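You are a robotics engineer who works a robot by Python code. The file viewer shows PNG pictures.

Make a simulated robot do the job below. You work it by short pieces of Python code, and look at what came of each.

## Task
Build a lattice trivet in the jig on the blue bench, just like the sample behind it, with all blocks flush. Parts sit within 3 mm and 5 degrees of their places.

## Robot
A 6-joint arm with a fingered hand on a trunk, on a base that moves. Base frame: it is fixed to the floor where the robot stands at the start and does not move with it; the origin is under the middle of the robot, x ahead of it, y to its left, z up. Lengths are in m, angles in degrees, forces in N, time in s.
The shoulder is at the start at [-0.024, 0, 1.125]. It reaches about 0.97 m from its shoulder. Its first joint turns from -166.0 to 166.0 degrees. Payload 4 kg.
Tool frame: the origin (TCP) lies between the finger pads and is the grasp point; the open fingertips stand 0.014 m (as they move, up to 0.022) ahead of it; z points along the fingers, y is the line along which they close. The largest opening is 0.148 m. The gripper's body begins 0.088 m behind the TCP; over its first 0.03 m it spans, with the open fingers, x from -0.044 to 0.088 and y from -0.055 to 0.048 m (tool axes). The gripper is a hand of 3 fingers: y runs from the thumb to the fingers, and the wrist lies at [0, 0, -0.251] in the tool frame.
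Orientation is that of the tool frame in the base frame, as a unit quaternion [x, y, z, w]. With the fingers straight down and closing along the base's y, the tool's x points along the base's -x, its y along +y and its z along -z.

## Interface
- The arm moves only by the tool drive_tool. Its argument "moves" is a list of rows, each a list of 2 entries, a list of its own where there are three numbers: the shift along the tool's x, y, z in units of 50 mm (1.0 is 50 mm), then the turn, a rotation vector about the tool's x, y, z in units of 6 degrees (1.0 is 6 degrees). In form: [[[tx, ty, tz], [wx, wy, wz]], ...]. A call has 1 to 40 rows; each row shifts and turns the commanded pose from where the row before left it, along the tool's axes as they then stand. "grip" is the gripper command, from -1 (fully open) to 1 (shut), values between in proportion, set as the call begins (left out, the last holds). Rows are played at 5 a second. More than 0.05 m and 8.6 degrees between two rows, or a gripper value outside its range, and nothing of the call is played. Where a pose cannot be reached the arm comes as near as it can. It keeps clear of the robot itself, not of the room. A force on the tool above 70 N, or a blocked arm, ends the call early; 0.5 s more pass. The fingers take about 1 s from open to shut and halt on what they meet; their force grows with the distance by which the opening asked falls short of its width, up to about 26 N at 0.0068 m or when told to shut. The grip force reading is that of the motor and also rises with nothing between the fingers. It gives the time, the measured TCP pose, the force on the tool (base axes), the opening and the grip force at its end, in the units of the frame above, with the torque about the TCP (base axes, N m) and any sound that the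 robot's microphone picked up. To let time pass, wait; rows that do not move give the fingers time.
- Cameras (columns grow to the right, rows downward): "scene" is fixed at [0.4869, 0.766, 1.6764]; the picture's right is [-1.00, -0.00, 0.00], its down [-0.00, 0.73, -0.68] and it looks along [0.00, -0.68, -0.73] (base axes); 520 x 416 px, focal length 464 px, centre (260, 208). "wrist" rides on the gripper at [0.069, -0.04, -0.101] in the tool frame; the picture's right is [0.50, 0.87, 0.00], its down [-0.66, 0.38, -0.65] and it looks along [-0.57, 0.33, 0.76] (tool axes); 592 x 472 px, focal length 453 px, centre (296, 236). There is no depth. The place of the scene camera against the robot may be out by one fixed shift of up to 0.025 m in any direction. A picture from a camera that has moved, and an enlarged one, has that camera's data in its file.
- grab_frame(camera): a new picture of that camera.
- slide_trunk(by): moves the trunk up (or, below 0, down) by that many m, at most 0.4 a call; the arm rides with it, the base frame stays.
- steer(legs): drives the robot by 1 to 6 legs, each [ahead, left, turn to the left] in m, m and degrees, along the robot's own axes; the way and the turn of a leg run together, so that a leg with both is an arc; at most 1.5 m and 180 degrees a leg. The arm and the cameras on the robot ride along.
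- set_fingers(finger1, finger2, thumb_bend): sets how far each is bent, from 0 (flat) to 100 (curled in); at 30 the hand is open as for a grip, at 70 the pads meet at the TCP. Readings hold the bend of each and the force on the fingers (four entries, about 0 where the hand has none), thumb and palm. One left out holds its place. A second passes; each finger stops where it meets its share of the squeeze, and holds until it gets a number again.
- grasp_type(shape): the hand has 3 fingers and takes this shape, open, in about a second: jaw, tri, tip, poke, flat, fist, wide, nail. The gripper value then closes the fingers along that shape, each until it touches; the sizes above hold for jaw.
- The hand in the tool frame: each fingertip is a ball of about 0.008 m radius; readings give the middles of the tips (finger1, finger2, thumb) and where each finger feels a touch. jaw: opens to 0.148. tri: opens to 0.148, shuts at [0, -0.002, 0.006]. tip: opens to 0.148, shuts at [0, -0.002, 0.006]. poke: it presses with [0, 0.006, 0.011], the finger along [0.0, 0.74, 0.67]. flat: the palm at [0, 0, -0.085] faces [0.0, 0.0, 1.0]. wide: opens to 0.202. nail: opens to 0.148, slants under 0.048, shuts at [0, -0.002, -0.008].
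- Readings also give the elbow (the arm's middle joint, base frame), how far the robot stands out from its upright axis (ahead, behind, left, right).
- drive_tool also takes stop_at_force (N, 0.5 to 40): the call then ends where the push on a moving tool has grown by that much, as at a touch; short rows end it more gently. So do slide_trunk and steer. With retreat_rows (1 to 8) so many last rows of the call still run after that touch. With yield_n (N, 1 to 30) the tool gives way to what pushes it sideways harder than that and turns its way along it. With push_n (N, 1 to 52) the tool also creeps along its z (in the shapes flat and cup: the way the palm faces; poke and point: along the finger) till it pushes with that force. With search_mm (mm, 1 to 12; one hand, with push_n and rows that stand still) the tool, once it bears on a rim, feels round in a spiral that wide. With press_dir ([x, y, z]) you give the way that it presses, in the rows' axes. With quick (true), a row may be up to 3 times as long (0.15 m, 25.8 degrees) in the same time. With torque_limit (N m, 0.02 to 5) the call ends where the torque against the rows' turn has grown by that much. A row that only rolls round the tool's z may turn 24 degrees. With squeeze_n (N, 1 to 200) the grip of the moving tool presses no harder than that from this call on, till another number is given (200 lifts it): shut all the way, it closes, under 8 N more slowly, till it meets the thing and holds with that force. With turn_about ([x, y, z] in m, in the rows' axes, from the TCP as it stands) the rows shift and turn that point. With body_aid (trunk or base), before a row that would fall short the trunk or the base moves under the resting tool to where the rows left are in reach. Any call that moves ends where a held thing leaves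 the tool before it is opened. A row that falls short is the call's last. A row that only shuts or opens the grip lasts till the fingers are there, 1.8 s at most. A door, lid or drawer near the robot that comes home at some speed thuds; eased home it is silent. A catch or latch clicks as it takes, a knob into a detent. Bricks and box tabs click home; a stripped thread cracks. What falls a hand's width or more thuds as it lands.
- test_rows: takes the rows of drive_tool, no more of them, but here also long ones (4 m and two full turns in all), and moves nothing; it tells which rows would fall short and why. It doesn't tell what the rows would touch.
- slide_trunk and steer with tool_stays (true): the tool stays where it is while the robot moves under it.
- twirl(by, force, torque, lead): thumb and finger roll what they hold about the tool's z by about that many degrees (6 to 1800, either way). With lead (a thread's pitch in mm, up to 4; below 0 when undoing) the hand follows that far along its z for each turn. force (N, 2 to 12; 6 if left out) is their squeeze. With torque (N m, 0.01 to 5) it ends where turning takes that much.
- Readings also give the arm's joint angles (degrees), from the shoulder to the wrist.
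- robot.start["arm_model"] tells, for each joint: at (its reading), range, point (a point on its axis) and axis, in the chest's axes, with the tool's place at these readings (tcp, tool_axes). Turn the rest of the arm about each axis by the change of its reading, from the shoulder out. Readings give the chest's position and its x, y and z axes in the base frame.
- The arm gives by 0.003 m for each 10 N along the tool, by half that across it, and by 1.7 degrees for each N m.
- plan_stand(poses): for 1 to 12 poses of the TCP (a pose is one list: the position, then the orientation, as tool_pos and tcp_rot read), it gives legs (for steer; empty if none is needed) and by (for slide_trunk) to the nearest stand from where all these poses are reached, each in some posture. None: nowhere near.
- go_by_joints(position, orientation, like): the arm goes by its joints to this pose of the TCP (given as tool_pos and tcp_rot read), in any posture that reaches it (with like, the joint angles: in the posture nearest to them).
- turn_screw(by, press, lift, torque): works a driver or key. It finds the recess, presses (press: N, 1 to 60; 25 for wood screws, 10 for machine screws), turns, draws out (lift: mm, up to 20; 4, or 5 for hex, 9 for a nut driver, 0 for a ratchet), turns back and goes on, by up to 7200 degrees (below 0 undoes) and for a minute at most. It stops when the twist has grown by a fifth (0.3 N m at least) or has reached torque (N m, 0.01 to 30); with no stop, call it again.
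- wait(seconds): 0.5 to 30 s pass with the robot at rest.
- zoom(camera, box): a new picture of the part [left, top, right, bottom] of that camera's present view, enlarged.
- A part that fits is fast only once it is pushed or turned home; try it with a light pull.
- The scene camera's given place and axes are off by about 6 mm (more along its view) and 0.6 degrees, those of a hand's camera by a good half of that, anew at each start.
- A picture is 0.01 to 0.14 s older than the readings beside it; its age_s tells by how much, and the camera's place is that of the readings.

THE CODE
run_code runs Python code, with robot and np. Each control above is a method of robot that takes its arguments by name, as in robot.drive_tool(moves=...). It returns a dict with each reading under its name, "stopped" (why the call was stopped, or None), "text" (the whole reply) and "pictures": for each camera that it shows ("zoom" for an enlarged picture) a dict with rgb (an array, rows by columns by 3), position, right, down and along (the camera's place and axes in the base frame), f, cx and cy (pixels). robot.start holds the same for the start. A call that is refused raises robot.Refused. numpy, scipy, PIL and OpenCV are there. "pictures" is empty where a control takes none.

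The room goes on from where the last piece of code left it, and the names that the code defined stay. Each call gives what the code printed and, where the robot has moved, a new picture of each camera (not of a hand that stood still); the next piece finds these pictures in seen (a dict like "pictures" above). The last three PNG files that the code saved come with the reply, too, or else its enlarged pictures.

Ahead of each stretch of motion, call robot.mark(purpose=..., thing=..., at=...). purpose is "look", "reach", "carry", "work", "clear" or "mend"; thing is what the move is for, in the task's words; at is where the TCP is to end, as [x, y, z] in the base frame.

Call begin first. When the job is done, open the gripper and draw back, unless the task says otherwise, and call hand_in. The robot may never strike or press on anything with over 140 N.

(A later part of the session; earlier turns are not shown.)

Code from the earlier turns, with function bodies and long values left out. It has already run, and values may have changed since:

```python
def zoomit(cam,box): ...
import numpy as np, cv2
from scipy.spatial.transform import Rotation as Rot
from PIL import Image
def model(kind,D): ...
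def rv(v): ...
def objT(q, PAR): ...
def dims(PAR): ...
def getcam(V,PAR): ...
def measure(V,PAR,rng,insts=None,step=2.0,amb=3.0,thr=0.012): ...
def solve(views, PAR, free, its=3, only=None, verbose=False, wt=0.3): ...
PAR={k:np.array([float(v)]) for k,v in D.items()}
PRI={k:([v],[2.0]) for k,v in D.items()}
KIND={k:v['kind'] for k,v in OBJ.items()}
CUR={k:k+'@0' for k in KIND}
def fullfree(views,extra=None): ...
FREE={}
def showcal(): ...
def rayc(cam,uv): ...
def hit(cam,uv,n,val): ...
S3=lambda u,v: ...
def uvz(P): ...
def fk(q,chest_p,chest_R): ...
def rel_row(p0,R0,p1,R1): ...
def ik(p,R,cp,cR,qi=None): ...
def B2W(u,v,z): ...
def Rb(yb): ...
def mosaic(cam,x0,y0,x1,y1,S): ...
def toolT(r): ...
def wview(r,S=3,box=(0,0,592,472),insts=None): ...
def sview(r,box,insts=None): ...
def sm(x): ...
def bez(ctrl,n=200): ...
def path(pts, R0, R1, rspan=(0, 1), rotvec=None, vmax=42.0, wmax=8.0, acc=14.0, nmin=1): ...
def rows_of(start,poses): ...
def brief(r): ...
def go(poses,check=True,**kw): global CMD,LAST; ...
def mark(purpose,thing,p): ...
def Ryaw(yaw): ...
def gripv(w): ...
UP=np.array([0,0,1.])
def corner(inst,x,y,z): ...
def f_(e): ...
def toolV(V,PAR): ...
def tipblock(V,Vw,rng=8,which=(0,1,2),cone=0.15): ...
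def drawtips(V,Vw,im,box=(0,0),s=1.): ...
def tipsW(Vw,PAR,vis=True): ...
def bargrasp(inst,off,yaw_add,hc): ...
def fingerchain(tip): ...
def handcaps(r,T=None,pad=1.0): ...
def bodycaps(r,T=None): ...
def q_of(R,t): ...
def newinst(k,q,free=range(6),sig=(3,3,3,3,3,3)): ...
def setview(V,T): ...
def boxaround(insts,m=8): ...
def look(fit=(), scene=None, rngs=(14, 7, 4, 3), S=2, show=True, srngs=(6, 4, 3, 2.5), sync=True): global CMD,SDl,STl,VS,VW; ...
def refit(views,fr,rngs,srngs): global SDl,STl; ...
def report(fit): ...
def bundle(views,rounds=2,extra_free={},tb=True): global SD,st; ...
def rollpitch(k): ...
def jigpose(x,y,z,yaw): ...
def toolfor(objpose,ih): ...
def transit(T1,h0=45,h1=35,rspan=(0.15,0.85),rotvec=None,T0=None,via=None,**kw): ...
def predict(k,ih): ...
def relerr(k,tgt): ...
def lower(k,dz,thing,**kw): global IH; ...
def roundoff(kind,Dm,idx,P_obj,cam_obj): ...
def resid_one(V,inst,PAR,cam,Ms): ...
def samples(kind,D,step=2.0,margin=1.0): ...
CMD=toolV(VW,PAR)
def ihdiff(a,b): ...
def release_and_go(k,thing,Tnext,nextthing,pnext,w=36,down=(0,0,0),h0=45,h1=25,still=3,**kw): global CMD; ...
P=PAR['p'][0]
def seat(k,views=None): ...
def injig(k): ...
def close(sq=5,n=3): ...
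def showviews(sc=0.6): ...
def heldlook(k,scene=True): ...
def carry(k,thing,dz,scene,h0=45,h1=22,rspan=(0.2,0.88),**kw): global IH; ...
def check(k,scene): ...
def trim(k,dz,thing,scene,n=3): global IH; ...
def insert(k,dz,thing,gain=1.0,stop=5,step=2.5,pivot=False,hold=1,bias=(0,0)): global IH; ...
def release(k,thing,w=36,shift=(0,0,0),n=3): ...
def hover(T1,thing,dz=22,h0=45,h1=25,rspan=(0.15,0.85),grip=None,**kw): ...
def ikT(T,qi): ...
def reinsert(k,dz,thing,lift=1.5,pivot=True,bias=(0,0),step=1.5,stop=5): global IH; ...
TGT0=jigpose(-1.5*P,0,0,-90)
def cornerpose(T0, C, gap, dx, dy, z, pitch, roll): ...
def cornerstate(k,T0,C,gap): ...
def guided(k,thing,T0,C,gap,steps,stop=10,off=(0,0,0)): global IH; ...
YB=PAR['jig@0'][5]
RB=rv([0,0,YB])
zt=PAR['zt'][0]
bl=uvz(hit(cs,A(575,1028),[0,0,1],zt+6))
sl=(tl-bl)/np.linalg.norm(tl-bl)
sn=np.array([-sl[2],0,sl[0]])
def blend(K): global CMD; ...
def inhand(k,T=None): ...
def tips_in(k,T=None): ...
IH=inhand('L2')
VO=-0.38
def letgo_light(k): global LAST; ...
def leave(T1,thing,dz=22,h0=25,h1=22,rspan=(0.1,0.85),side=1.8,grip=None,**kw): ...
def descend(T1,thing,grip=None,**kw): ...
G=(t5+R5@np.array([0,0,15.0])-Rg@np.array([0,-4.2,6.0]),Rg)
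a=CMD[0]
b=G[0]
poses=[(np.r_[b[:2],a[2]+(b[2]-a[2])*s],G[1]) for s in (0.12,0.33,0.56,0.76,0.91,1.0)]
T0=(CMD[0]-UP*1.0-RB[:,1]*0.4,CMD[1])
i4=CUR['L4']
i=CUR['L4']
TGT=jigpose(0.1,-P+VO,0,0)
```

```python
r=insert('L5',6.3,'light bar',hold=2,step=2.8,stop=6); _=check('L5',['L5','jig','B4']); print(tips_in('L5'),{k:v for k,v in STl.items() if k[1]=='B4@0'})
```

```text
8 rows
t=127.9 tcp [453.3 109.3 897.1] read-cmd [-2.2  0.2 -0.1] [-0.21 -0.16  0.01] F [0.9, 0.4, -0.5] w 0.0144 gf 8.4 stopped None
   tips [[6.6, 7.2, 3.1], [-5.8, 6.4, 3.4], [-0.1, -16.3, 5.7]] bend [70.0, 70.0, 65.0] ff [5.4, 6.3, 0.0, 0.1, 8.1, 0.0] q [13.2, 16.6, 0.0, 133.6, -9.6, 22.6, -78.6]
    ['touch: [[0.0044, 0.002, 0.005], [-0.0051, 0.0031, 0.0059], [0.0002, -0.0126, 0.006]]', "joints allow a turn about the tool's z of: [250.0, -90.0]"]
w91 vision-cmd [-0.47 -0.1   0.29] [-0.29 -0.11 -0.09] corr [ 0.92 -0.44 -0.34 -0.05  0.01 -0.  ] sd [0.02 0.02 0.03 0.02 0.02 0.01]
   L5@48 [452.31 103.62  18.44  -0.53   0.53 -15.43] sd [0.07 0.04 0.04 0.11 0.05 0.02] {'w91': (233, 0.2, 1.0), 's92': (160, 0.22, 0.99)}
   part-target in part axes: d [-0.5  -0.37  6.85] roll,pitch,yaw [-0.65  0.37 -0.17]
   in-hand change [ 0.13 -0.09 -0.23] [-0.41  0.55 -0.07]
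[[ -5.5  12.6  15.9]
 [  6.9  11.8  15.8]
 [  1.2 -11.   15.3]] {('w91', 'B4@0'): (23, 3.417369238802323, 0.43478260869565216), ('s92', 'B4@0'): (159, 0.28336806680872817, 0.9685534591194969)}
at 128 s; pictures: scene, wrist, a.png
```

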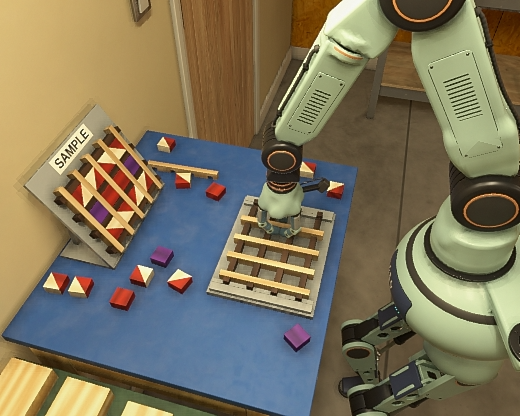

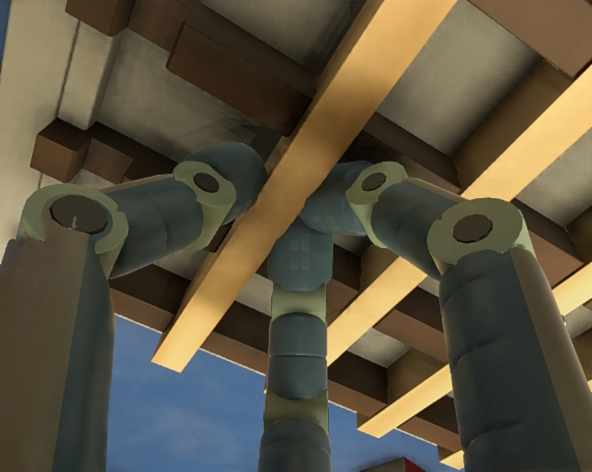

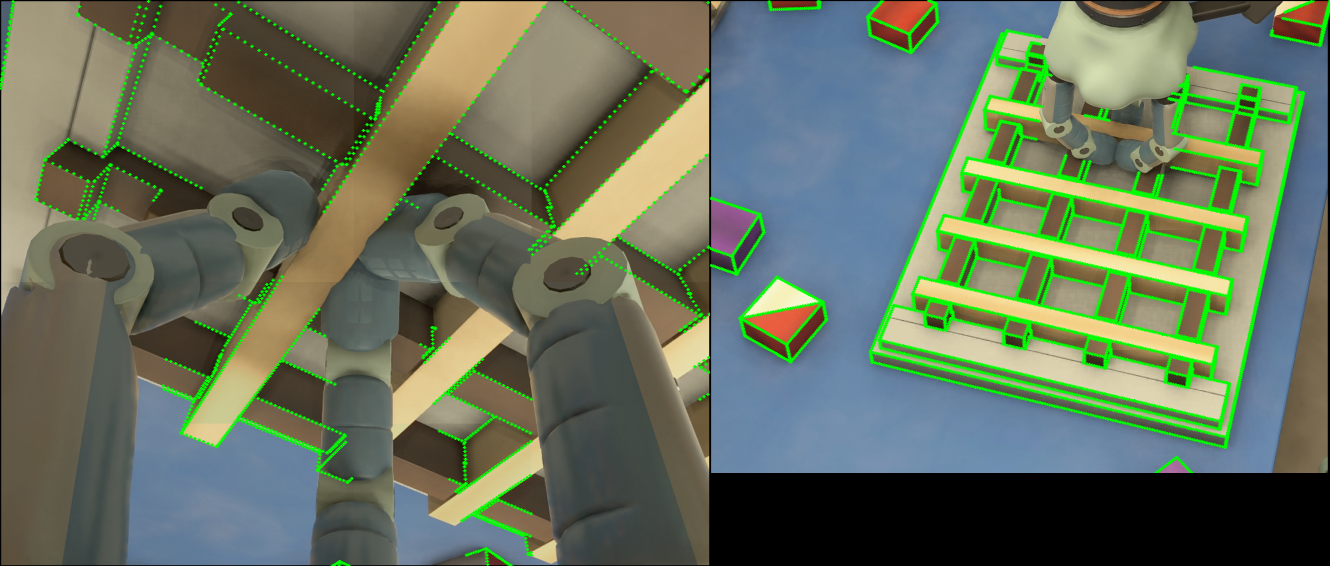

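```python
def bend_r(b): return float(np.interp(b,[30,60.5,66,70],[82,26,15.2,8]))
def tips_for(bf,bt):
    rf,rt=bend_r(bf),bend_r(bt); return np.array([[rf*.866,rf*.5,6],[-rf*.866,rf*.5,6],[0,-rt,6]])
def hand_spheres(T,tips):
    t,R=T; S=[]
    def cap(a,b,r,nm):
        for s in np.linspace(0,1,max(2,int(np.linalg.norm(np.array(b)-a)/4))): S.append((t+R@(np.array(a)+(np.array(b)-a)*s),r,nm))
    for j,tip in enumerate(tips):
        c=fingerchain(tip); cap(tip,c[1],8.3,'tip%d'%j); cap(c[1],c[2],10,'mid%d'%j); cap(c[2],c[3],11,'prox%d'%j)
    cap(np.array([0,0,-105.]),[0,0,-118],50,'palm'); cap(np.array([0,0,-130.]),[0,0,-230],42,'wrist'); cap(np.array([0,0,-248.]),[0,0,-254],60,'housing'); cap(np.array([74,-43,-108.]),[73,-42,-108],18,'cam'); cap(np.array([74,-43,-112.]),[30,-17,-125],10,'stalk')
    return S
Rs_=RB@np.array([sl,[0,1,0],np.cross(sl,[0,1,0])]).T; ts_=RB@bl
sgn=np.sign(np.cross(sl,[0,1,0])@sn)
SAMPLE=[('board',Rs_,ts_,np.array([[0,245,-272,0,*sorted([0,-10*sgn])]])),('lattice',Rs_,ts_,np.array([[10,198,-258,-22,*sorted([0,19.5*sgn])]])),
        ('sbase',RB,np.zeros(3),np.array([[729,860,131,405,zt,zt+6]])),('wall',RB,np.zeros(3),np.array([[867,900,-500,1500,0,2500.]]))]
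def clearance(T,tips,skip=(),n=3):
    S=hand_spheres(T,tips); Pc=np.array([s[0] for s in S]); rr=np.array([s[1] for s in S]); out=[]
    obs=SAMPLE+[(k,*objT(PAR[i],PAR),model(KIND[k],dims(PAR))[1]) for k,i in CUR.items() if k not in skip]
    for nm,R_,t_,B in obs:
        q=(Pc-t_)@R_; d=np.linalg.norm(np.maximum(np.maximum(B[None,:,0::2]-q[:,None],q[:,None]-B[None,:,1::2]),0),axis=2).min(1)-rr
        j=d.argmin(); out.append((round(float(d[j]),1),nm,S[j][2]))
    return sorted(out)[:n]
PRE=(64.5,64.5,48.5); YC=-19.0
def blockgrasp(k,yb,hc=15.0,lean=(0,0)):
    # yb: wanted tool yaw in the bench frame, snapped to the block's faces; lean: hand tilt about the tool's x,y
    q=PAR[CUR[k]]; Ro,to=objT(q,PAR); y=q[5]+90*np.round((yb+YB-q[5])/90); Rg=Ryaw(y)@rv([lean[0],lean[1],0])
    return to+UP*hc-Rg@np.array([0,YC,6.0]),Rg
SH=np.array([114.7,212,1125.])
def reach(T): w=T[0]-T[1][:,2]*251; return round(float(np.linalg.norm(w-SH)))
gone=[]
for k in ['B5','R2','B7','B8','P2','B4','P1','B3','R1','B6','B2','B1']:
    if k=='R2': gone.append('L4')
    for yb in (0,-90,-180):
        Gb=blockgrasp(k,yb); print(k,yb,reach(Gb),clearance(Gb,tips_for(PRE[0],PRE[2]),skip=gone+[k],n=2),end=' | ')
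    print(); gone.append(k)
```

```text
B5 0 633 [(-6.5, 'L4', 'tip2'), (12.5, 'lattice', 'mid1')] | B5 -90 659 [(4.3, 'lattice', 'mid0'), (8.5, 'L4', 'mid1')] | B5 -180 652 [(-8.3, 'L4', 'tip1'), (12.5, 'lattice', 'cam')] | 
R2 0 551 [(50.2, 'jig', 'mid0'), (59.4, 'L5', 'prox0')] | R2 -90 568 [(37.2, 'jig', 'mid2'), (60.3, 'D2', 'mid2')] | R2 -180 549 [(40.6, 'jig', 'mid1'), (66.0, 'D2', 'prox1')] | 
B7 0 403 [(26.7, 'B8', 'mid0'), (90.1, 'jig', 'mid1')] | B7 -90 430 [(38.3, 'B8', 'mid2'), (91.7, 'jig', 'prox0')] | B7 -180 426 [(54.2, 'B8', 'mid2'), (91.8, 'jig', 'mid2')] | 
B8 0 307 [(39.3, 'jig', 'mid1'), (54.4, 'D4', 'mid1')] | B8 -90 333 [(45.4, 'jig', 'mid0'), (56.7, 'D4', 'prox0')] | B8 -180 328 [(39.8, 'jig', 'mid2'), (57.3, 'D4', 'mid2')] | 
P2 0 367 [(18.3, 'jig', 'tip2'), (42.4, 'D4', 'mid2')] | P2 -90 353 [(6.2, 'jig', 'mid1'), (15.0, 'D4', 'mid1')] | P2 -180 330 [(5.2, 'jig', 'mid0'), (14.3, 'D4', 'mid0')] | 
B4 0 562 [(20.7, 'B3', 'mid1'), (38.3, 'R1', 'mid1')] | B4 -90 567 [(13.1, 'P1', 'mid1'), (16.2, 'B3', 'mid0')] | B4 -180 541 [(20.4, 'P1', 'mid0'), (21.7, 'jig', 'mid1')] | 
P1 0 605 [(3.3, 'B3', 'tip1'), (36.6, 'lattice', 'prox1')] | P1 -90 617 [(10.1, 'B3', 'mid0'), (32.9, 'lattice', 'mid0')] | P1 -180 593 [(1.9, 'B3', 'tip2'), (38.9, 'lattice', 'cam')] | 
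B3 0 638 [(4.7, 'R1', 'tip1'), (49.6, 'sbase', 'mid1')] | B3 -90 650 [(11.4, 'R1', 'mid0'), (17.6, 'lattice', 'mid1')] | B3 -180 627 [(3.9, 'R1', 'tip2'), (23.7, 'lattice', 'mid0')] | 
R1 0 671 [(43.4, 'B2', 'mid1'), (56.1, 'sbase', 'tip2')] | R1 -90 682 [(34.4, 'B2', 'mid0'), (35.9, 'board', 'prox1')] | R1 -180 658 [(36.0, 'board', 'prox0'), (37.1, 'sbase', 'mid0')] | 
B6 0 761 [(22.9, 'wall', 'housing'), (65.8, 'board', 'palm')] | B6 -90 784 [(4.7, 'wall', 'housing'), (51.7, 'board', 'cam')] | B6 -180 771 [(-9.3, 'wall', 'cam'), (82.7, 'board', 'prox2')] | 
B2 0 756 [(12.9, 'B1', 'tip1'), (13.9, 'board', 'prox2')] | B2 -90 771 [(-3.1, 'B1', 'tip1'), (17.4, 'wall', 'housing')] | B2 -180 749 [(3.3, 'board', 'palm'), (7.9, 'wall', 'cam')] | 
B1 0 810 [(-16.0, 'wall', 'housing'), (31.1, 'sbase', 'tip2')] | B1 -90 824 [(-36.4, 'wall', 'housing'), (22.7, 'board', 'palm')] | B1 -180 801 [(-18.9, 'wall', 'housing'), (0.5, 'board', 'palm')] |
at 128 s; pictures: none, as the robot has not moved
```

```python
blend(0.6)
mark('clear','light bar',CMD[0]+UP*16)
LAST=robot.set_fingers(finger1=PRE[0],finger2=PRE[1],thumb_bend=PRE[2]); brief(LAST)
newinst('L5',q_of(*TGT),sig=(2,2,3,3,3,2))
G=blockgrasp('B5',-90,hc=14.5); leave(G,'red and cream block',dz=20,h0=30,h1=25,side=1.5,rspan=(0.1,0.8))
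look(fit=['L5','L4'],scene=['jig','B5'],rngs=(24,14,8,4,3),srngs=(12,8,5,3,2.5)); relerr('L5',TGT); seat('L5',[VS]); blend(0.7); print(tips_in('B5'))
```

```text
t=129.1 tcp [453.  109.2 897.6] read-cmd [-2.2  0.2  0.2] [-0.03 -0.1  -0.05] F [0.1, -0.1, 2.3] w 0.0294 gf 1.3 stopped None
   tips [[10.3, 8.4, 2.2], [-10.3, 9.0, 2.4], [-0.3, -34.0, 6.6]] bend [69.0, 69.0, 57.0] ff [1.1, 1.1, 0.0, 0.0, 0.1, 0.1] q [13.2, 16.5, 0.0, 133.7, -9.5, 22.6, -78.8]
    ['mean force: [0.17, 0.35, 0.89]', 'touch: [[0.0181, 0.0111, 0.0045], [-0.0193, 0.0128, 0.0056], -]']
17 rows
t=133.0 tcp [709.6 -63.5 899.5] read-cmd [-2.5  2.7 -0.5] [-0.08  0.08  0.1 ] F [-0.3, 0.8, -0.4] w 0.0454 gf 0.1 stopped None
   tips [[15.7, 10.0, 5.4], [-15.8, 9.6, 5.1], [0.0, -48.1, 6.8]] bend [64.0, 64.0, 49.0] ff [0.0, 0.1, 0.0, 0.1, 0.0, 0.1] q [25.1, 51.5, 0.0, 61.5, 3.6, 60.2, -29.8]
    ["joints allow a turn about the tool's z of: [200.0, -140.0]"]
w93 vision-cmd [ 0.17  2.77 -0.15] [-0.    0.12  0.14] corr [ 0.42 -0.35  0.46  0.02 -0.05 -0.08] sd [0.03 0.05 0.08 0.03 0.04 0.01]
   L5@49 [453.16 105.29  12.73   0.24   0.3  -15.38] sd [0.07 0.9  1.06 0.24 0.49 0.41] {'s94': (279, 0.18, 1.0)}
   L4@45 [ 699.27 -106.5     0.      0.      0.    -12.93] sd [0.05 0.03 0.03] {'w93': (218, 0.45, 0.96), 's94': (136, 0.28, 0.99)}
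   poor: {('s94', 'L1@42'): (222, 1.99, 0.5), ('s94', 'L2@30'): (279, 2.19, 0.37)}
   part-target in part axes: d [-0.12  1.47  1.14] roll,pitch,yaw [ 0.15  0.35 -0.13]
seated L5@49 [  0.22 -50.    -0.     0.     0.     0.16] {'s94': (279, 0.23, 1.0)}
[[ 29.3  18.5  34.9]
 [ 28.9 -13.   35.2]
 [-28.8   2.6  33.7]]
at 133 s; pictures: scene, wrist, a.png
```

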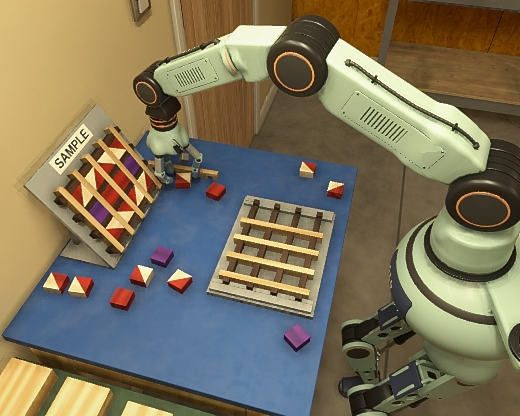

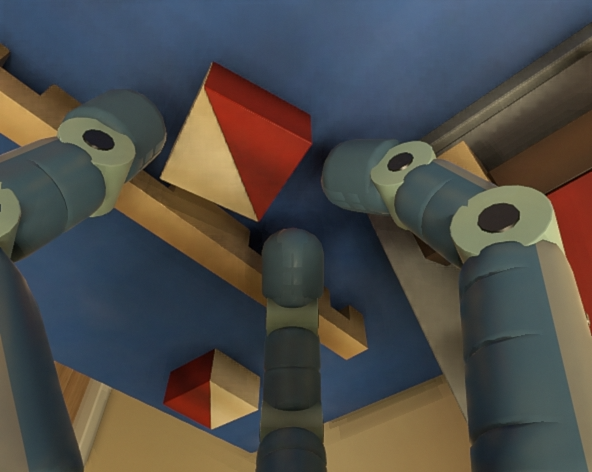

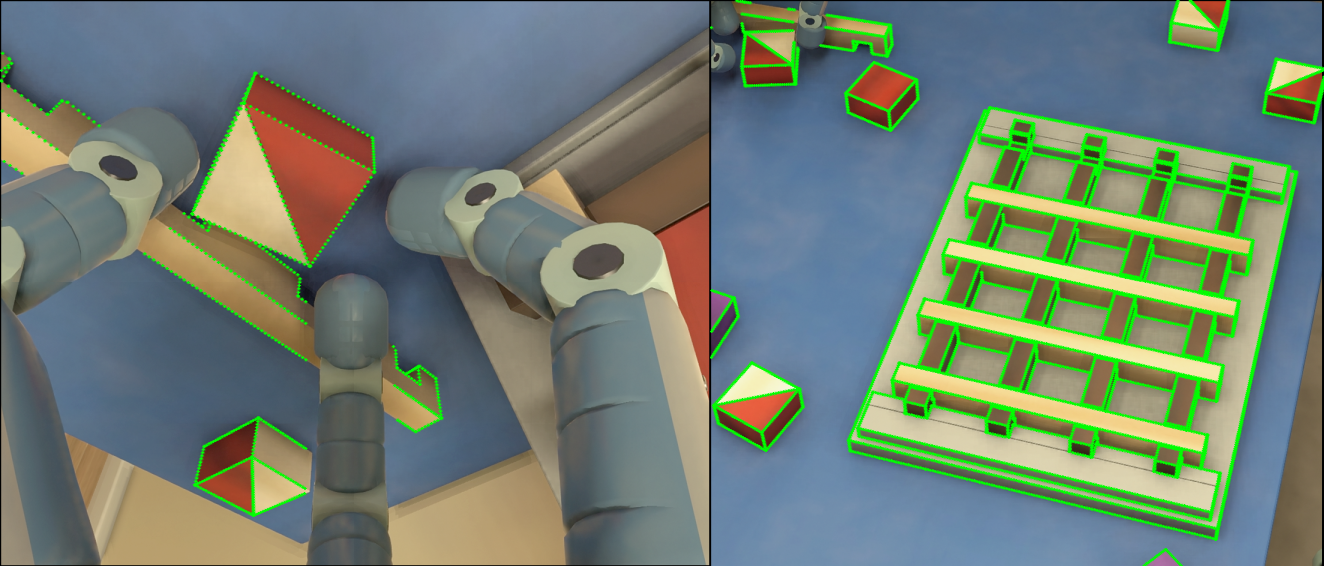

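```python
LAT=['D1','D2','D3','D4','L1','L2','L3','L5']
def refit_lattice(views=None,names=None,quiet=False):
    vs=views or [v for v in (VW,VS) if v is not None]; ins=[]
    for k in names or LAT:
        old=CUR[k]; i=newinst(k,PAR[old],free=[0,1,5],sig=(.4,.4,1,1,1,.15)); ins.append(i)
        for v in vs:
            v['insts']=[i if a==old else a for a in v['insts']]; v.get('meas',{}).pop(old,None)
    fr={i:[0,1,5] for i in ins}
    for v in vs:
        if v['type']=='wrist': fr[v['name']]=range(6)
    for rg in (4,2.5):
        for v in vs: measure(v,PAR,rg*(1.5 if v['type']=='wrist' else 1),insts=ins)
        solve(vs,PAR,fr)
    if not quiet: print('lattice',{k:injig(k)[[0,1,5]].tolist() for k in names or LAT})
refit_lattice([VS])
def closeblock():
    global LAST
    LAST=robot.set_fingers(finger1=74,finger2=74,thumb_bend=62); brief(LAST)
descend(G,'red and cream block'); closeblock(); heldlook('B5'); blend(0.6); print(inhand('B5')[1])
```

```text
lattice {'D1': [25.13, -0.08, -90.05], 'D2': [75.36, -0.11, -89.97], 'D3': [-24.94, -0.07, -90.02], 'D4': [-74.97, -0.04, -89.96], 'L1': [0.38, 100.14, -0.1], 'L2': [0.37, 50.29, 179.95], 'L3': [0.31, 0.25, 180.0], 'L5': [0.22, -50.0, 0.16]}
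4 rows
t=134.0 tcp [710.4 -66.  880.9] read-cmd [-1.7  0.2  0.9] [-0.08  0.08  0.18] F [-0.3, 0.5, 0.4] w 0.0454 gf 0.1 stopped None
   tips [[15.7, 10.0, 5.4], [-15.8, 9.6, 5.1], [0.0, -48.1, 6.8]] bend [64.0, 64.0, 49.0] ff [0.2, 0.0, 0.1, 0.0, 0.1, 0.1] q [25.1, 53.3, 0.0, 61.1, 3.7, 58.7, -30.0]
    ["joints allow a turn about the tool's z of: [200.0, -140.0]"]
t=135.3 tcp [710.5 -66.1 881.1] read-cmd [-1.6  0.1  1.1] [-0.08  0.08  0.1 ] F [0.5, 0.5, 0.3] w 0.0349 gf 4.5 stopped None
   tips [[11.5, 8.8, 3.9], [-11.3, 7.2, 4.6], [0.6, -41.0, 8.3]] bend [68.0, 68.0, 54.0] ff [2.2, 2.2, 0.0, 0.1, 4.3, 0.0] q [25.1, 53.3, 0.0, 61.1, 3.6, 58.7, -29.9]
    ['mean force: [-0.27, -0.13, 0.36]', 'touch: [[0.0112, 0.0005, 0.0048], [-0.0107, 0.0007, 0.0048], [-0.0006, -0.0342, 0.0082]]']
w95 vision-cmd [0.51 0.44 0.79] [-0.03  0.08  0.16] corr [ 2.19 -0.84  0.02  0.01 -0.01  0.07] sd [0.06 0.08 0.09 0.03 0.04 0.03]
   B5@58 [695.88 -67.23   0.27  -0.17  -0.76   2.61] sd [0.09 0.11 0.13 0.13 0.21 0.13] {'w95': (130, 0.23, 0.95), 's96': (93, 0.18, 0.98)}
   moved [ 2.79 -0.03  0.27 -0.17 -0.76 -0.38] pitch(+x end up) 0.75 roll(+y side up) -0.20 tips [[25.6, 12.2, 16.8], [24.3, -10.6, 16.1], [-24.1, 0.9, 13.1]]
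[ -0.5298 -16.716   21.0417]
at 135 s; pictures: scene, wrist, a.png
```

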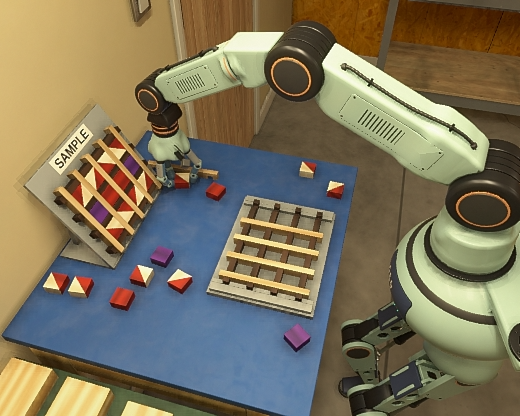

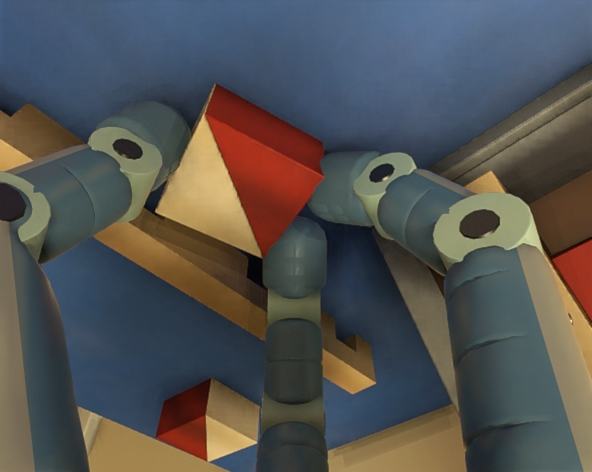

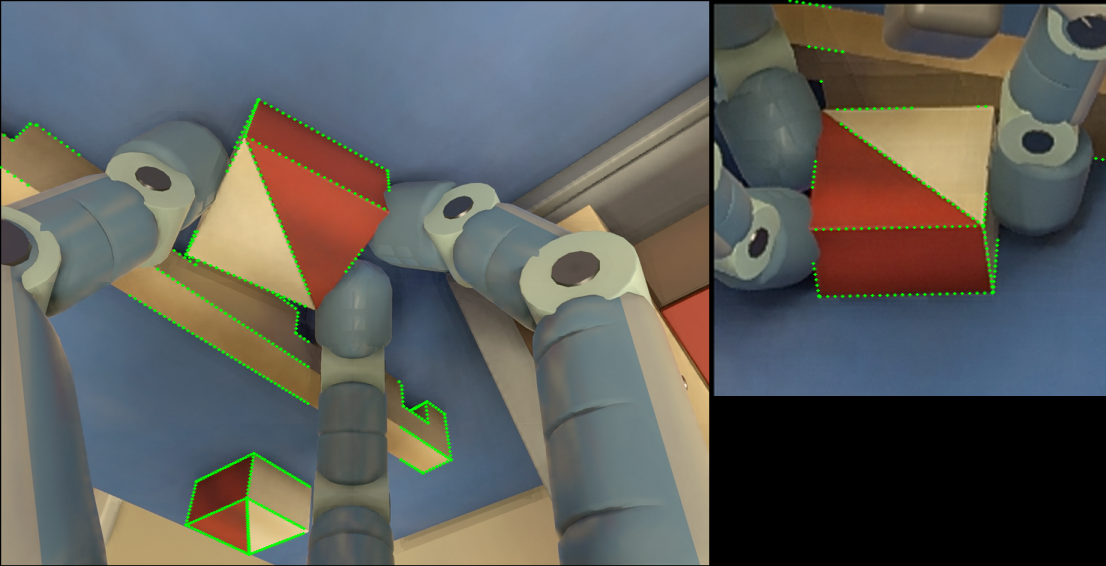

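```python
DROW=['D2','D1','D3','D4']; LCOL=['L1','L2','L3','L5','L4']
def cell(row,col):
    # centre and play of a cell in the jig's frame; row 0 = far, col 0 = left
    x0,y0=(1-row)*P,(1.5-col)*P; xs=[];ys=[]
    for k in DROW[row:row+2]:
        q=injig(k); xs.append(q[0]-(y0-q[1])*np.tan(np.radians((q[5]+180)%180-90)))
    for k in LCOL[col:col+2]:
        q=injig(k); ys.append(q[1]+(x0-q[0])*np.tan(np.radians((q[5]+90)%180-90)))
    b=PAR['b'][0]; w=PAR['w'][0]
    return np.array([np.mean(xs),np.mean(ys)]),np.array([(xs[0]-xs[1]-w-b)/2,(ys[0]-ys[1]-w-b)/2])
HT=19.5
def setcell(row,col,yaw,lead):
    # lead: signs (u,v) of the leading corner in the jig's frame
    global TGT0,CB,GB,CELL
    c,g=cell(row,col); TGT0=jigpose(c[0],c[1],0,yaw); Rr=rv([0,0,yaw]); s=np.round(Rr.T@np.r_[lead,0]); CB=s*PAR['b'][0]/2; GB=np.abs(np.round(Rr.T)@np.r_[g,0])[:2]; CELL=(row,col,yaw,lead)
    print('cell',c.round(2),'play',g.round(2))
def carryblock(k,thing,row,col,yaw,lead,tilt=5,**kw):
    global TGT,IH
    setcell(row,col,yaw,lead); TGT=cornerpose(TGT0,CB,GB,-1.6,-1.6,HT+4.5,tilt,tilt)
    IH=inhand(k); TH=toolfor(TGT,IH); print('reach',reach(TH),'turn',np.degrees(Rot.from_matrix(TH[1]@CMD[1].T).as_rotvec()).round(1))
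    mark('carry',thing,toolfor((TGT0[0],TGT0[1]+UP*14.5),IH)[0])
    go(transit(TH,h0=kw.pop('h0',45),h1=kw.pop('h1',18),rspan=kw.pop('rspan',(0.12,0.9)),vmax=40,acc=10,**kw),squeeze_n=5)
    check(k,[k,'jig']); refit_lattice(quiet=True); refit([VW,VS],{VW['name']:range(6),CUR[k]:range(6)},(4,3),(3,2.5)); setcell(*CELL); blend(0.75)
    cornerstate(k,TGT0,CB,GB); print('   tips',tips_in(k).tolist())
carryblock('B5','red and cream block',2,2,0,(1,-1),h0=50)
```

```text
cell [-49.95 -24.95] play [0.54 0.74]
reach 351 turn [  5.8   5.2 -17.7]
14 rows
t=138.5 tcp [423.7 136.3 917.8] read-cmd [-4.7 -0.3  0.3] [ 0.14 -0.14  0.03] F [0.3, -0.2, 0.2] w 0.0348 gf 4.1 stopped None
   tips [[11.5, 8.8, 3.9], [-11.3, 7.2, 4.6], [0.6, -41.0, 8.3]] bend [68.0, 67.0, 54.0] ff [2.1, 2.0, 0.1, 0.0, 4.2, 0.1] q [18.1, 13.1, 0.0, 134.9, 14.2, 31.7, -15.8]
    ['touch: [[0.011, 0.0016, 0.0049], [-0.01, 0.0011, 0.0058], [0.0001, -0.0352, 0.0075]]', "joints allow a turn about the tool's z of: [190.0, -150.0]"]
w97 vision-cmd [-3.53 -0.97 -0.13] [ 0.2  -0.02 -0.1 ] corr [ 0.72 -1.44  0.73 -0.   -0.05 -0.03] sd [0.02 0.01 0.03 0.01 0.02 0.01]
   B5@59 [407.25 141.95  38.33   7.54   3.22 -15.5 ] sd [0.06 0.08 0.12 0.14 0.19 0.12] {'w97': (130, 0.2, 0.95), 's98': (88, 0.38, 0.99)}
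   part-target in part axes: d [-3.05 -1.55 -0.54] roll,pitch,yaw [ 1.43  0.1  -0.19]
   in-hand change [0.23 0.1  0.3 ] [ 1.22  0.07 -0.1 ]
cell [-49.98 -24.94] play [0.53 0.76]
   corner dx,dy,z,pitch,roll,yaw [-4.79 -0.15 23.16  5.12  6.43 -0.26]
   tips [[25.5, 12.4, 16.9], [24.2, -10.4, 16.6], [-24.2, 0.9, 13.3]]
at 139 s; pictures: scene, wrist, a.png
```

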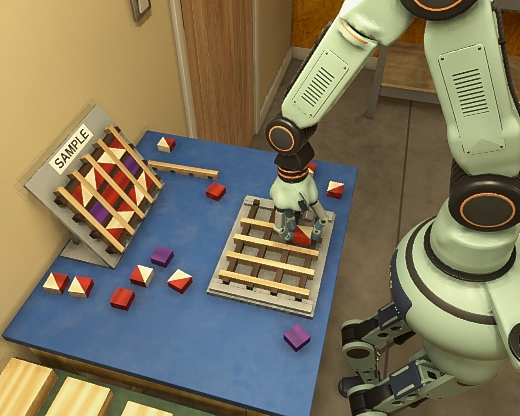

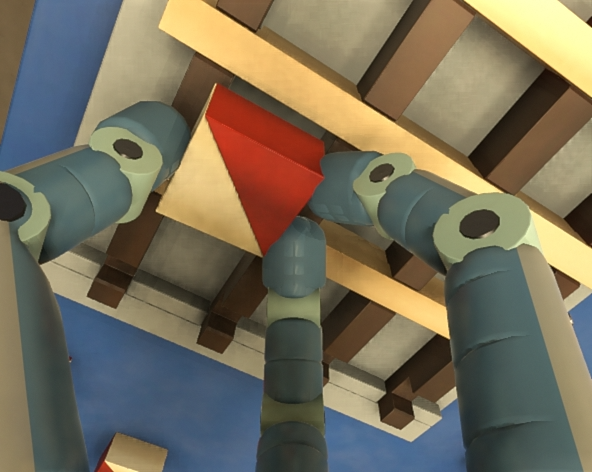

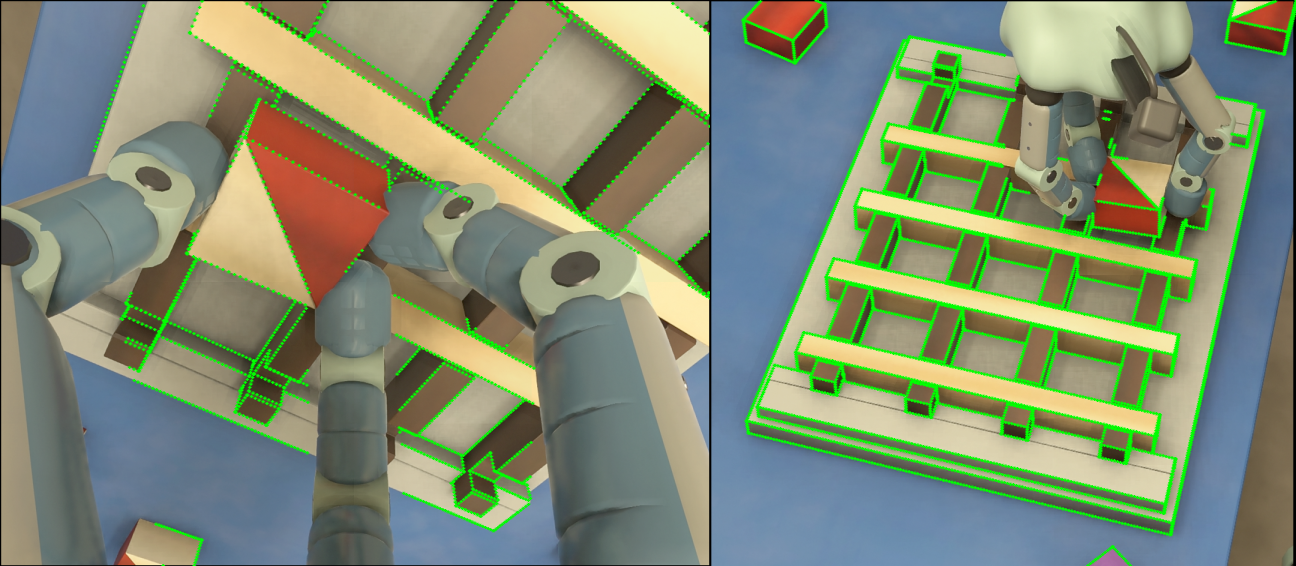

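```python
def dip(k,thing,tilt=5,d=-2.0,z=-1.3):
    s=cornerstate(k,TGT0,CB,GB)
    guided(k,thing,TGT0,CB,GB,[(s[0]*.4+d*.6,s[1]*.4+d*.6,max(s[2]-1,HT+1.5),tilt,tilt),(d,d,HT+0.8,tilt,tilt),(d,d,HT+z,tilt,tilt)],stop=5)
    check(k,[k,'jig']); blend(0.6); return cornerstate(k,TGT0,CB,GB)
s=dip('B5','red and cream block')
```

```text
corner dx,dy,z,pitch,roll,yaw [-4.79 -0.15 23.16  5.12  6.43 -0.26]
3 rows
t=139.6 tcp [426.5 138.2 911.8] read-cmd [-1.6  0.9 -0.2] [ 0.05 -0.22  0.13] F [-0.6, -0.4, -0.6] w 0.0348 gf 3.9 stopped None
   tips [[11.5, 8.8, 3.9], [-11.3, 7.2, 4.6], [0.6, -41.0, 8.3]] bend [68.0, 67.0, 54.0] ff [2.1, 2.0, 0.0, 0.0, 4.0, 0.0] q [16.7, 14.1, 0.0, 134.7, 12.2, 30.1, -13.2]
    ['touch: [[0.0108, 0.001, 0.0048], [-0.0114, 0.0011, 0.0054], [-0.0009, -0.0347, 0.0085]]', "joints allow a turn about the tool's z of: [180.0, -160.0]"]
w99 vision-cmd [ 0.74 -0.2  -1.3 ] [ 0.13 -0.25  0.2 ] corr [ 1.57 -0.76  0.22 -0.05 -0.12 -0.05] sd [0.02 0.01 0.03 0.01 0.02 0.01]
   B5@68 [411.11 142.96  31.67   6.39   3.3  -15.05] sd [0.06 0.09 0.13 0.14 0.19 0.13] {'w99': (131, 0.27, 0.89), 's100': (84, 0.42, 0.92)}
   part-target in part axes: d [ 0.99 -0.14 -7.01] roll,pitch,yaw [ 0.29 -0.14  0.22]
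   in-hand change [ 0.11 -0.03 -0.09] [ 0.12  0.05 -0.01]
   corner dx,dy,z,pitch,roll,yaw [-1.12 -2.18 16.9   4.85  5.3   0.2 ]
at 140 s; pictures: scene, wrist, a.png
```

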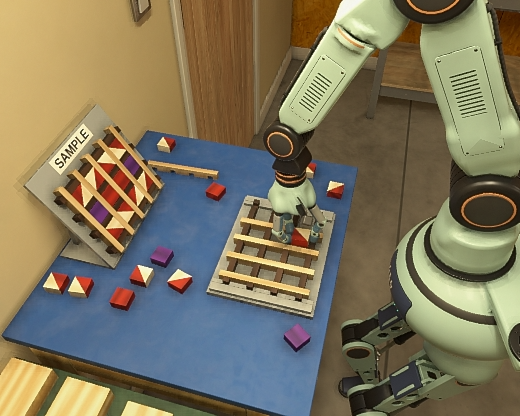

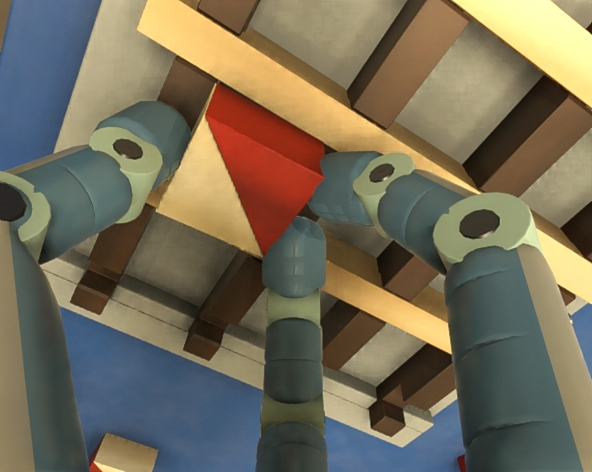

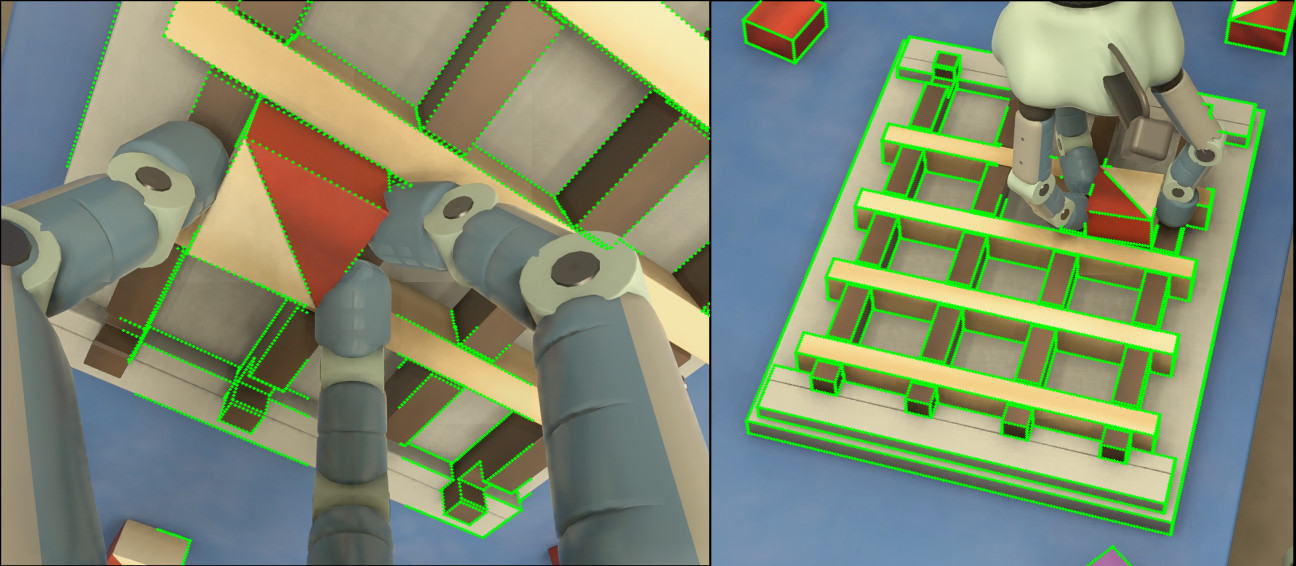

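```python
def settle(k,thing,tilt=5,zend=15.0):
    global TGT
    s=cornerstate(k,TGT0,CB,GB); z0=min(s[2],HT-1.6)
    guided(k,thing,TGT0,CB,GB,[(s[0]*.4,s[1]*.4,z0,tilt,tilt),(0.15,0.15,z0-0.2,tilt*.85,tilt*.85),(0.15,0.15,min(z0-0.4,16.8),tilt*.5,tilt*.5),(0.0,0.0,(min(z0,17)+zend)/2,tilt*.2,tilt*.2),(-0.35,-0.35,zend,0,0)],stop=7)
    TGT=(TGT0[0],TGT0[1]+UP*zend); check(k,[k,'jig']); blend(0.6); return cornerstate(k,TGT0,CB,GB)
s=settle('B5','red and cream block')
```

```text
corner dx,dy,z,pitch,roll,yaw [-1.12 -2.18 16.9   4.85  5.3   0.2 ]
5 rows
t=141.0 tcp [429.2 137.7 907.8] read-cmd [1.3 0.2 0.7] [ 0.1   0.1  -0.34] F [-0.3, 0.0, -0.5] w 0.0348 gf 3.6 stopped None
   tips [[10.3, 7.2, 4.9], [-11.3, 7.2, 4.6], [0.6, -41.0, 8.3]] bend [68.0, 68.0, 54.0] ff [2.0, 1.9, 0.1, 0.1, 4.4, 0.1] q [12.6, 12.4, 0.0, 138.3, 1.3, 22.8, 1.2]
    ['touch: [[0.0108, 0.0011, 0.0058], [-0.0108, 0.0007, 0.0051], [-0.0005, -0.0352, 0.0075]]', "joints allow a turn about the tool's z of: [170.0, -170.0]"]
w101 vision-cmd [ 0.84 -0.46  1.01] [ 0.02  0.05 -0.28] corr [-0.27 -1.26  0.    0.03  0.04  0.12] sd [0.02 0.02 0.04 0.01 0.02 0.01]
   B5@69 [411.87 140.43  27.33  -0.34  -0.2  -15.19] sd [0.08 0.11 0.15 0.16 0.24 0.15] {'w101': (123, 0.4, 0.98), 's102': (41, 0.41, 0.98)}
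   poor: {('w101', 'D3@62'): (214, 2.07, 0.49), ('w101', 'L5@67'): (76, 2.82, 0.03), ('s102', 'D3@62'): (159, 1.79, 0.53), ('s102', 'L5@67'): (124, 1.9, 0.59)}
   part-target in part axes: d [ 0.88 -1.04  0.74] roll,pitch,yaw [-0.28 -0.28  0.07]
   in-hand change [-0.48 -0.21  0.31] [-0.29 -0.34  0.34]
   corner dx,dy,z,pitch,roll,yaw [ 0.37  0.25 15.91 -0.28 -0.28  0.07]
at 141 s; pictures: scene, wrist, a.png
```

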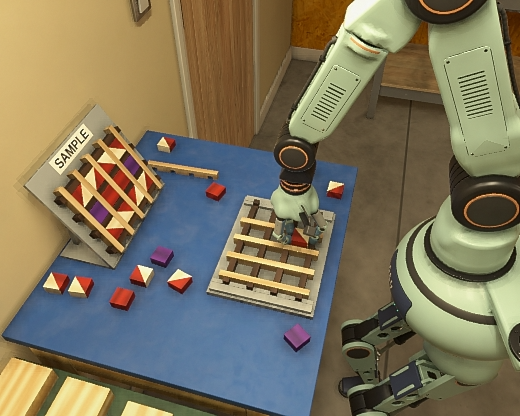

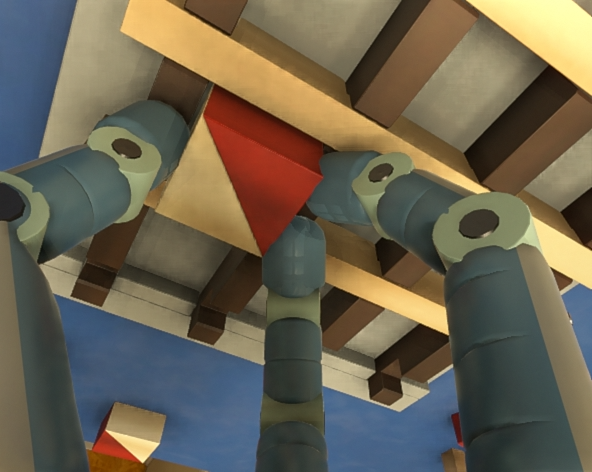

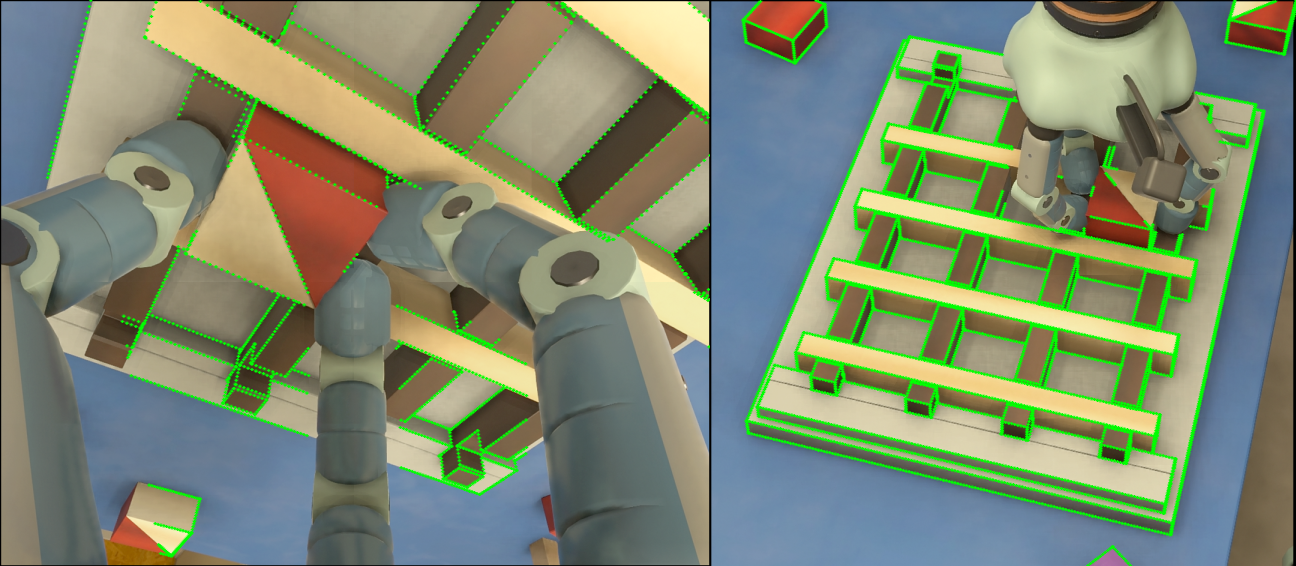

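```python
def letgo_block(k,thing,pre=PRE):
    global LAST
    mark('clear',thing,CMD[0]+UP*16)
    LAST=robot.set_fingers(finger1=pre[0],finger2=pre[1],thumb_bend=pre[2]); brief(LAST)
    newinst(k,q_of(*TGT0),sig=(2,2,8,8,8,2))
    look(fit=[k],scene=[k,'jig'],rngs=(24,14,8,4,3),srngs=(8,6,4,3,2.5)); d,e=relerr(k,TGT0); blend(0.6); return d,e
_=letgo_block('B5','red and cream block')
```

```text
t=142.2 tcp [429.4 137.6 907.7] read-cmd [ 1.   0.3 -0. ] [ 0.09  0.06 -0.17] F [-0.6, 0.5, -0.4] w 0.0463 gf 0.1 stopped None
   tips [[15.3, 9.8, 6.1], [-15.6, 9.3, 5.2], [-0.3, -50.0, 6.3]] bend [64.0, 64.0, 48.0] ff [0.0, 0.0, 0.0, 0.0, 0.0, 0.0] q [12.6, 12.4, 0.0, 138.2, 1.3, 22.9, 1.1]
    ['mean force: [-0.13, 0.16, -0.08]']
w103 vision-cmd [ 0.52 -0.02  0.15] [-0.01 -0.02 -0.11] corr [-0.35 -0.96 -0.2  -0.03 -0.02  0.13] sd [0.02 0.02 0.03 0.01 0.02 0.01]
   B5@70 [409.97 141.84  12.68  -2.22   2.09 -16.07] sd [0.11 0.2  0.21 0.24 0.35 0.15] {'w103': (114, 0.53, 0.81), 's104': (74, 0.9, 0.78)}
   poor: {('w103', 'D4@63'): (110, 1.87, 0.53), ('w103', 'L5@67'): (161, 1.93, 0.55)}
   part-target in part axes: d [-1.33 -0.18  1.09] roll,pitch,yaw [-2.7   1.42 -0.81]
at 142 s; pictures: scene, wrist, a.png
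```

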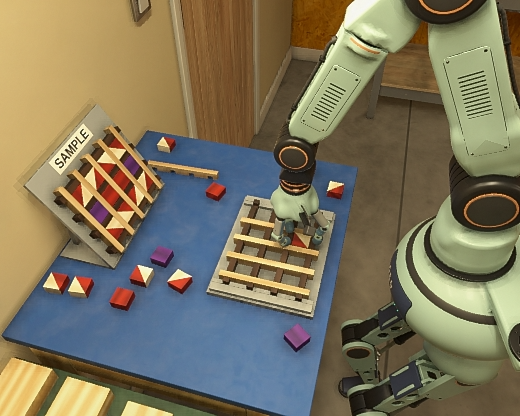

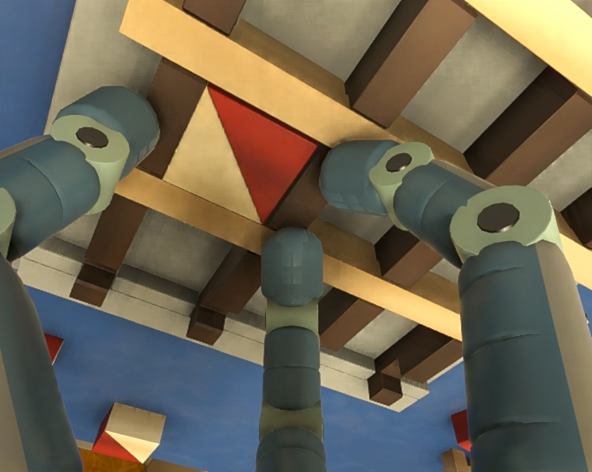

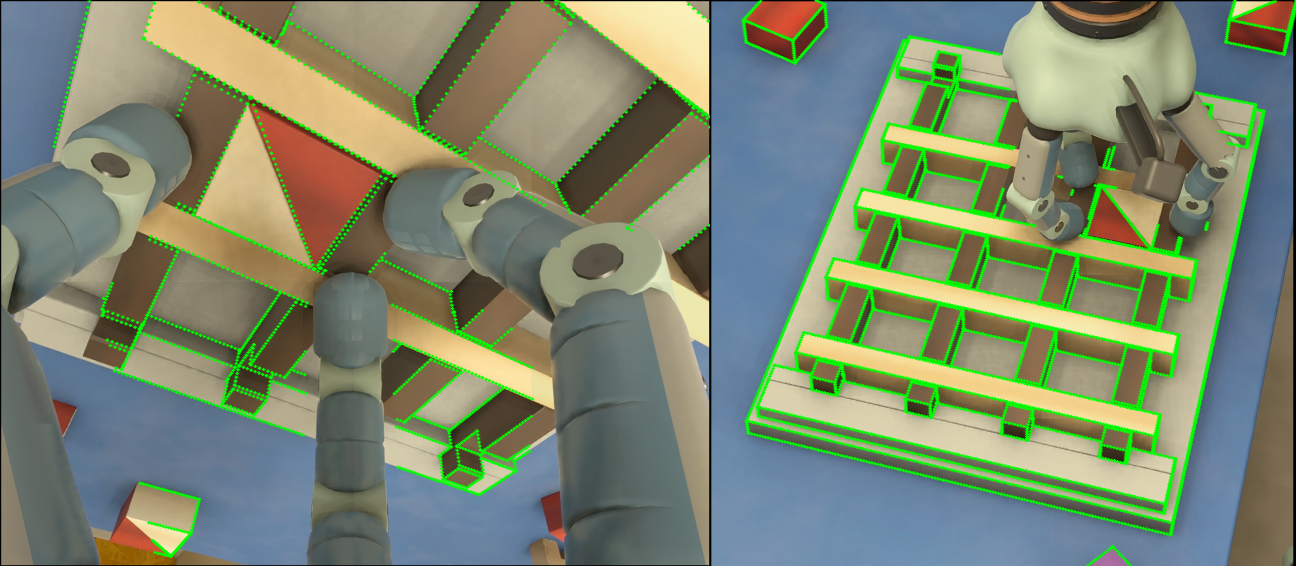

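```python
SEATED=[]
def seatblock(k):
    i=CUR[k]; PAR[i]=q_of(*TGT0); FREE[i]=[0,1,5]; SEATED.append(i)
_wview,_sview=wview,sview
def wview(*a,**k): V_=_wview(*a,**k); V_['skip']=list(SEATED); return V_
def sview(*a,**k): V_=_sview(*a,**k); V_['skip']=list(SEATED); return V_
seatblock('B5')
p=zoomit('wrist',[130,50,370,250]); Image.fromarray((255*(p['rgb']/255.)**0.7).astype(np.uint8)).save('b.png')
def blockleave(T1,thing,dz=20,grip=None,h0=30,h1=22,rspan=(0.1,0.85),**kw):
    mark('reach',thing,T1[0]); extra={} if grip is None else dict(grip=grip)
    return go(transit((T1[0]+UP*dz,T1[1]),h0=h0,h1=h1,rspan=rspan,vmax=42,acc=12,**kw),**extra)
G=bargrasp(CUR['L4'],0,0,14.8); print(clearance(G,tips_for(61,61),skip=['L4']))
```

```text
[(13.8, 'board', 'prox1'), (20.2, 'lattice', 'prox1'), (24.6, 'sbase', 'tip1')]
at 142 s; pictures: b.png
```

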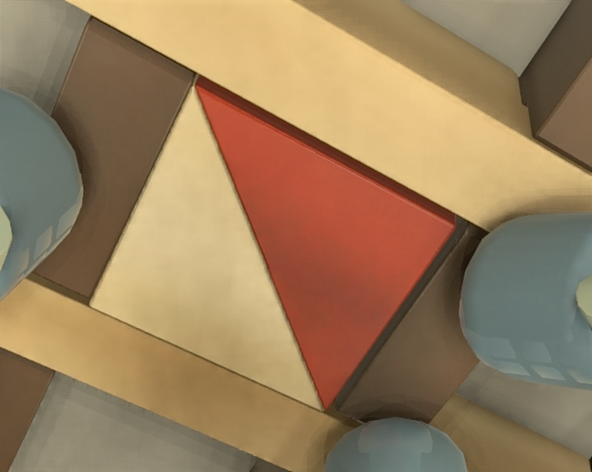

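```python
blockleave(G,'light bar',grip=gripv(34),h0=35,h1=25)
look(scene=['jig','L4'],rngs=(24,14,8,4,3)); refit_lattice([VS]); blend(0.8); print(tips_in('L4'))
```

```text
18 rows
t=146.3 tcp [ 700.  -100.   899.2] read-cmd [-0.3  1.8 -1.1] [0.01 0.11 0.07] F [0.1, 0.2, 0.2] w 0.0328 gf 0.0 stopped None
   tips [[21.2, 12.9, 5.9], [-20.2, 12.5, 6.1], [-0.2, -25.4, 6.3]] bend [61.0, 61.0, 61.0] ff [0.1, 0.0, 0.0, 0.0, 0.1, 0.0] q [28.3, 52.9, 0.0, 58.9, 4.0, 61.6, -107.2]
    ["joints allow a turn about the tool's z of: [280.0, -60.0]"]
w105 vision-cmd [ 1.57  1.75 -0.64] [0.05 0.13 0.11] corr [ 0.96 -0.26 -0.66  0.16 -0.05  0.01] sd [0.16 0.05 0.18 0.07 0.08 0.03]
lattice {'D1': [25.13, -0.09, -90.05], 'D2': [75.36, -0.07, -89.97], 'D3': [-24.61, -0.15, -90.03], 'D4': [-75.11, -0.19, -90.01], 'L1': [0.38, 100.14, -0.08], 'L2': [0.37, 50.26, -179.99], 'L3': [0.32, 0.2, -179.93], 'L5': [0.21, -50.43, 0.07]}
[[-20.1  19.7  34.3]
 [ 21.3  19.4  34. ]
 [  1.4 -18.5  33.8]]
at 146 s; pictures: scene, wrist, a.png
```

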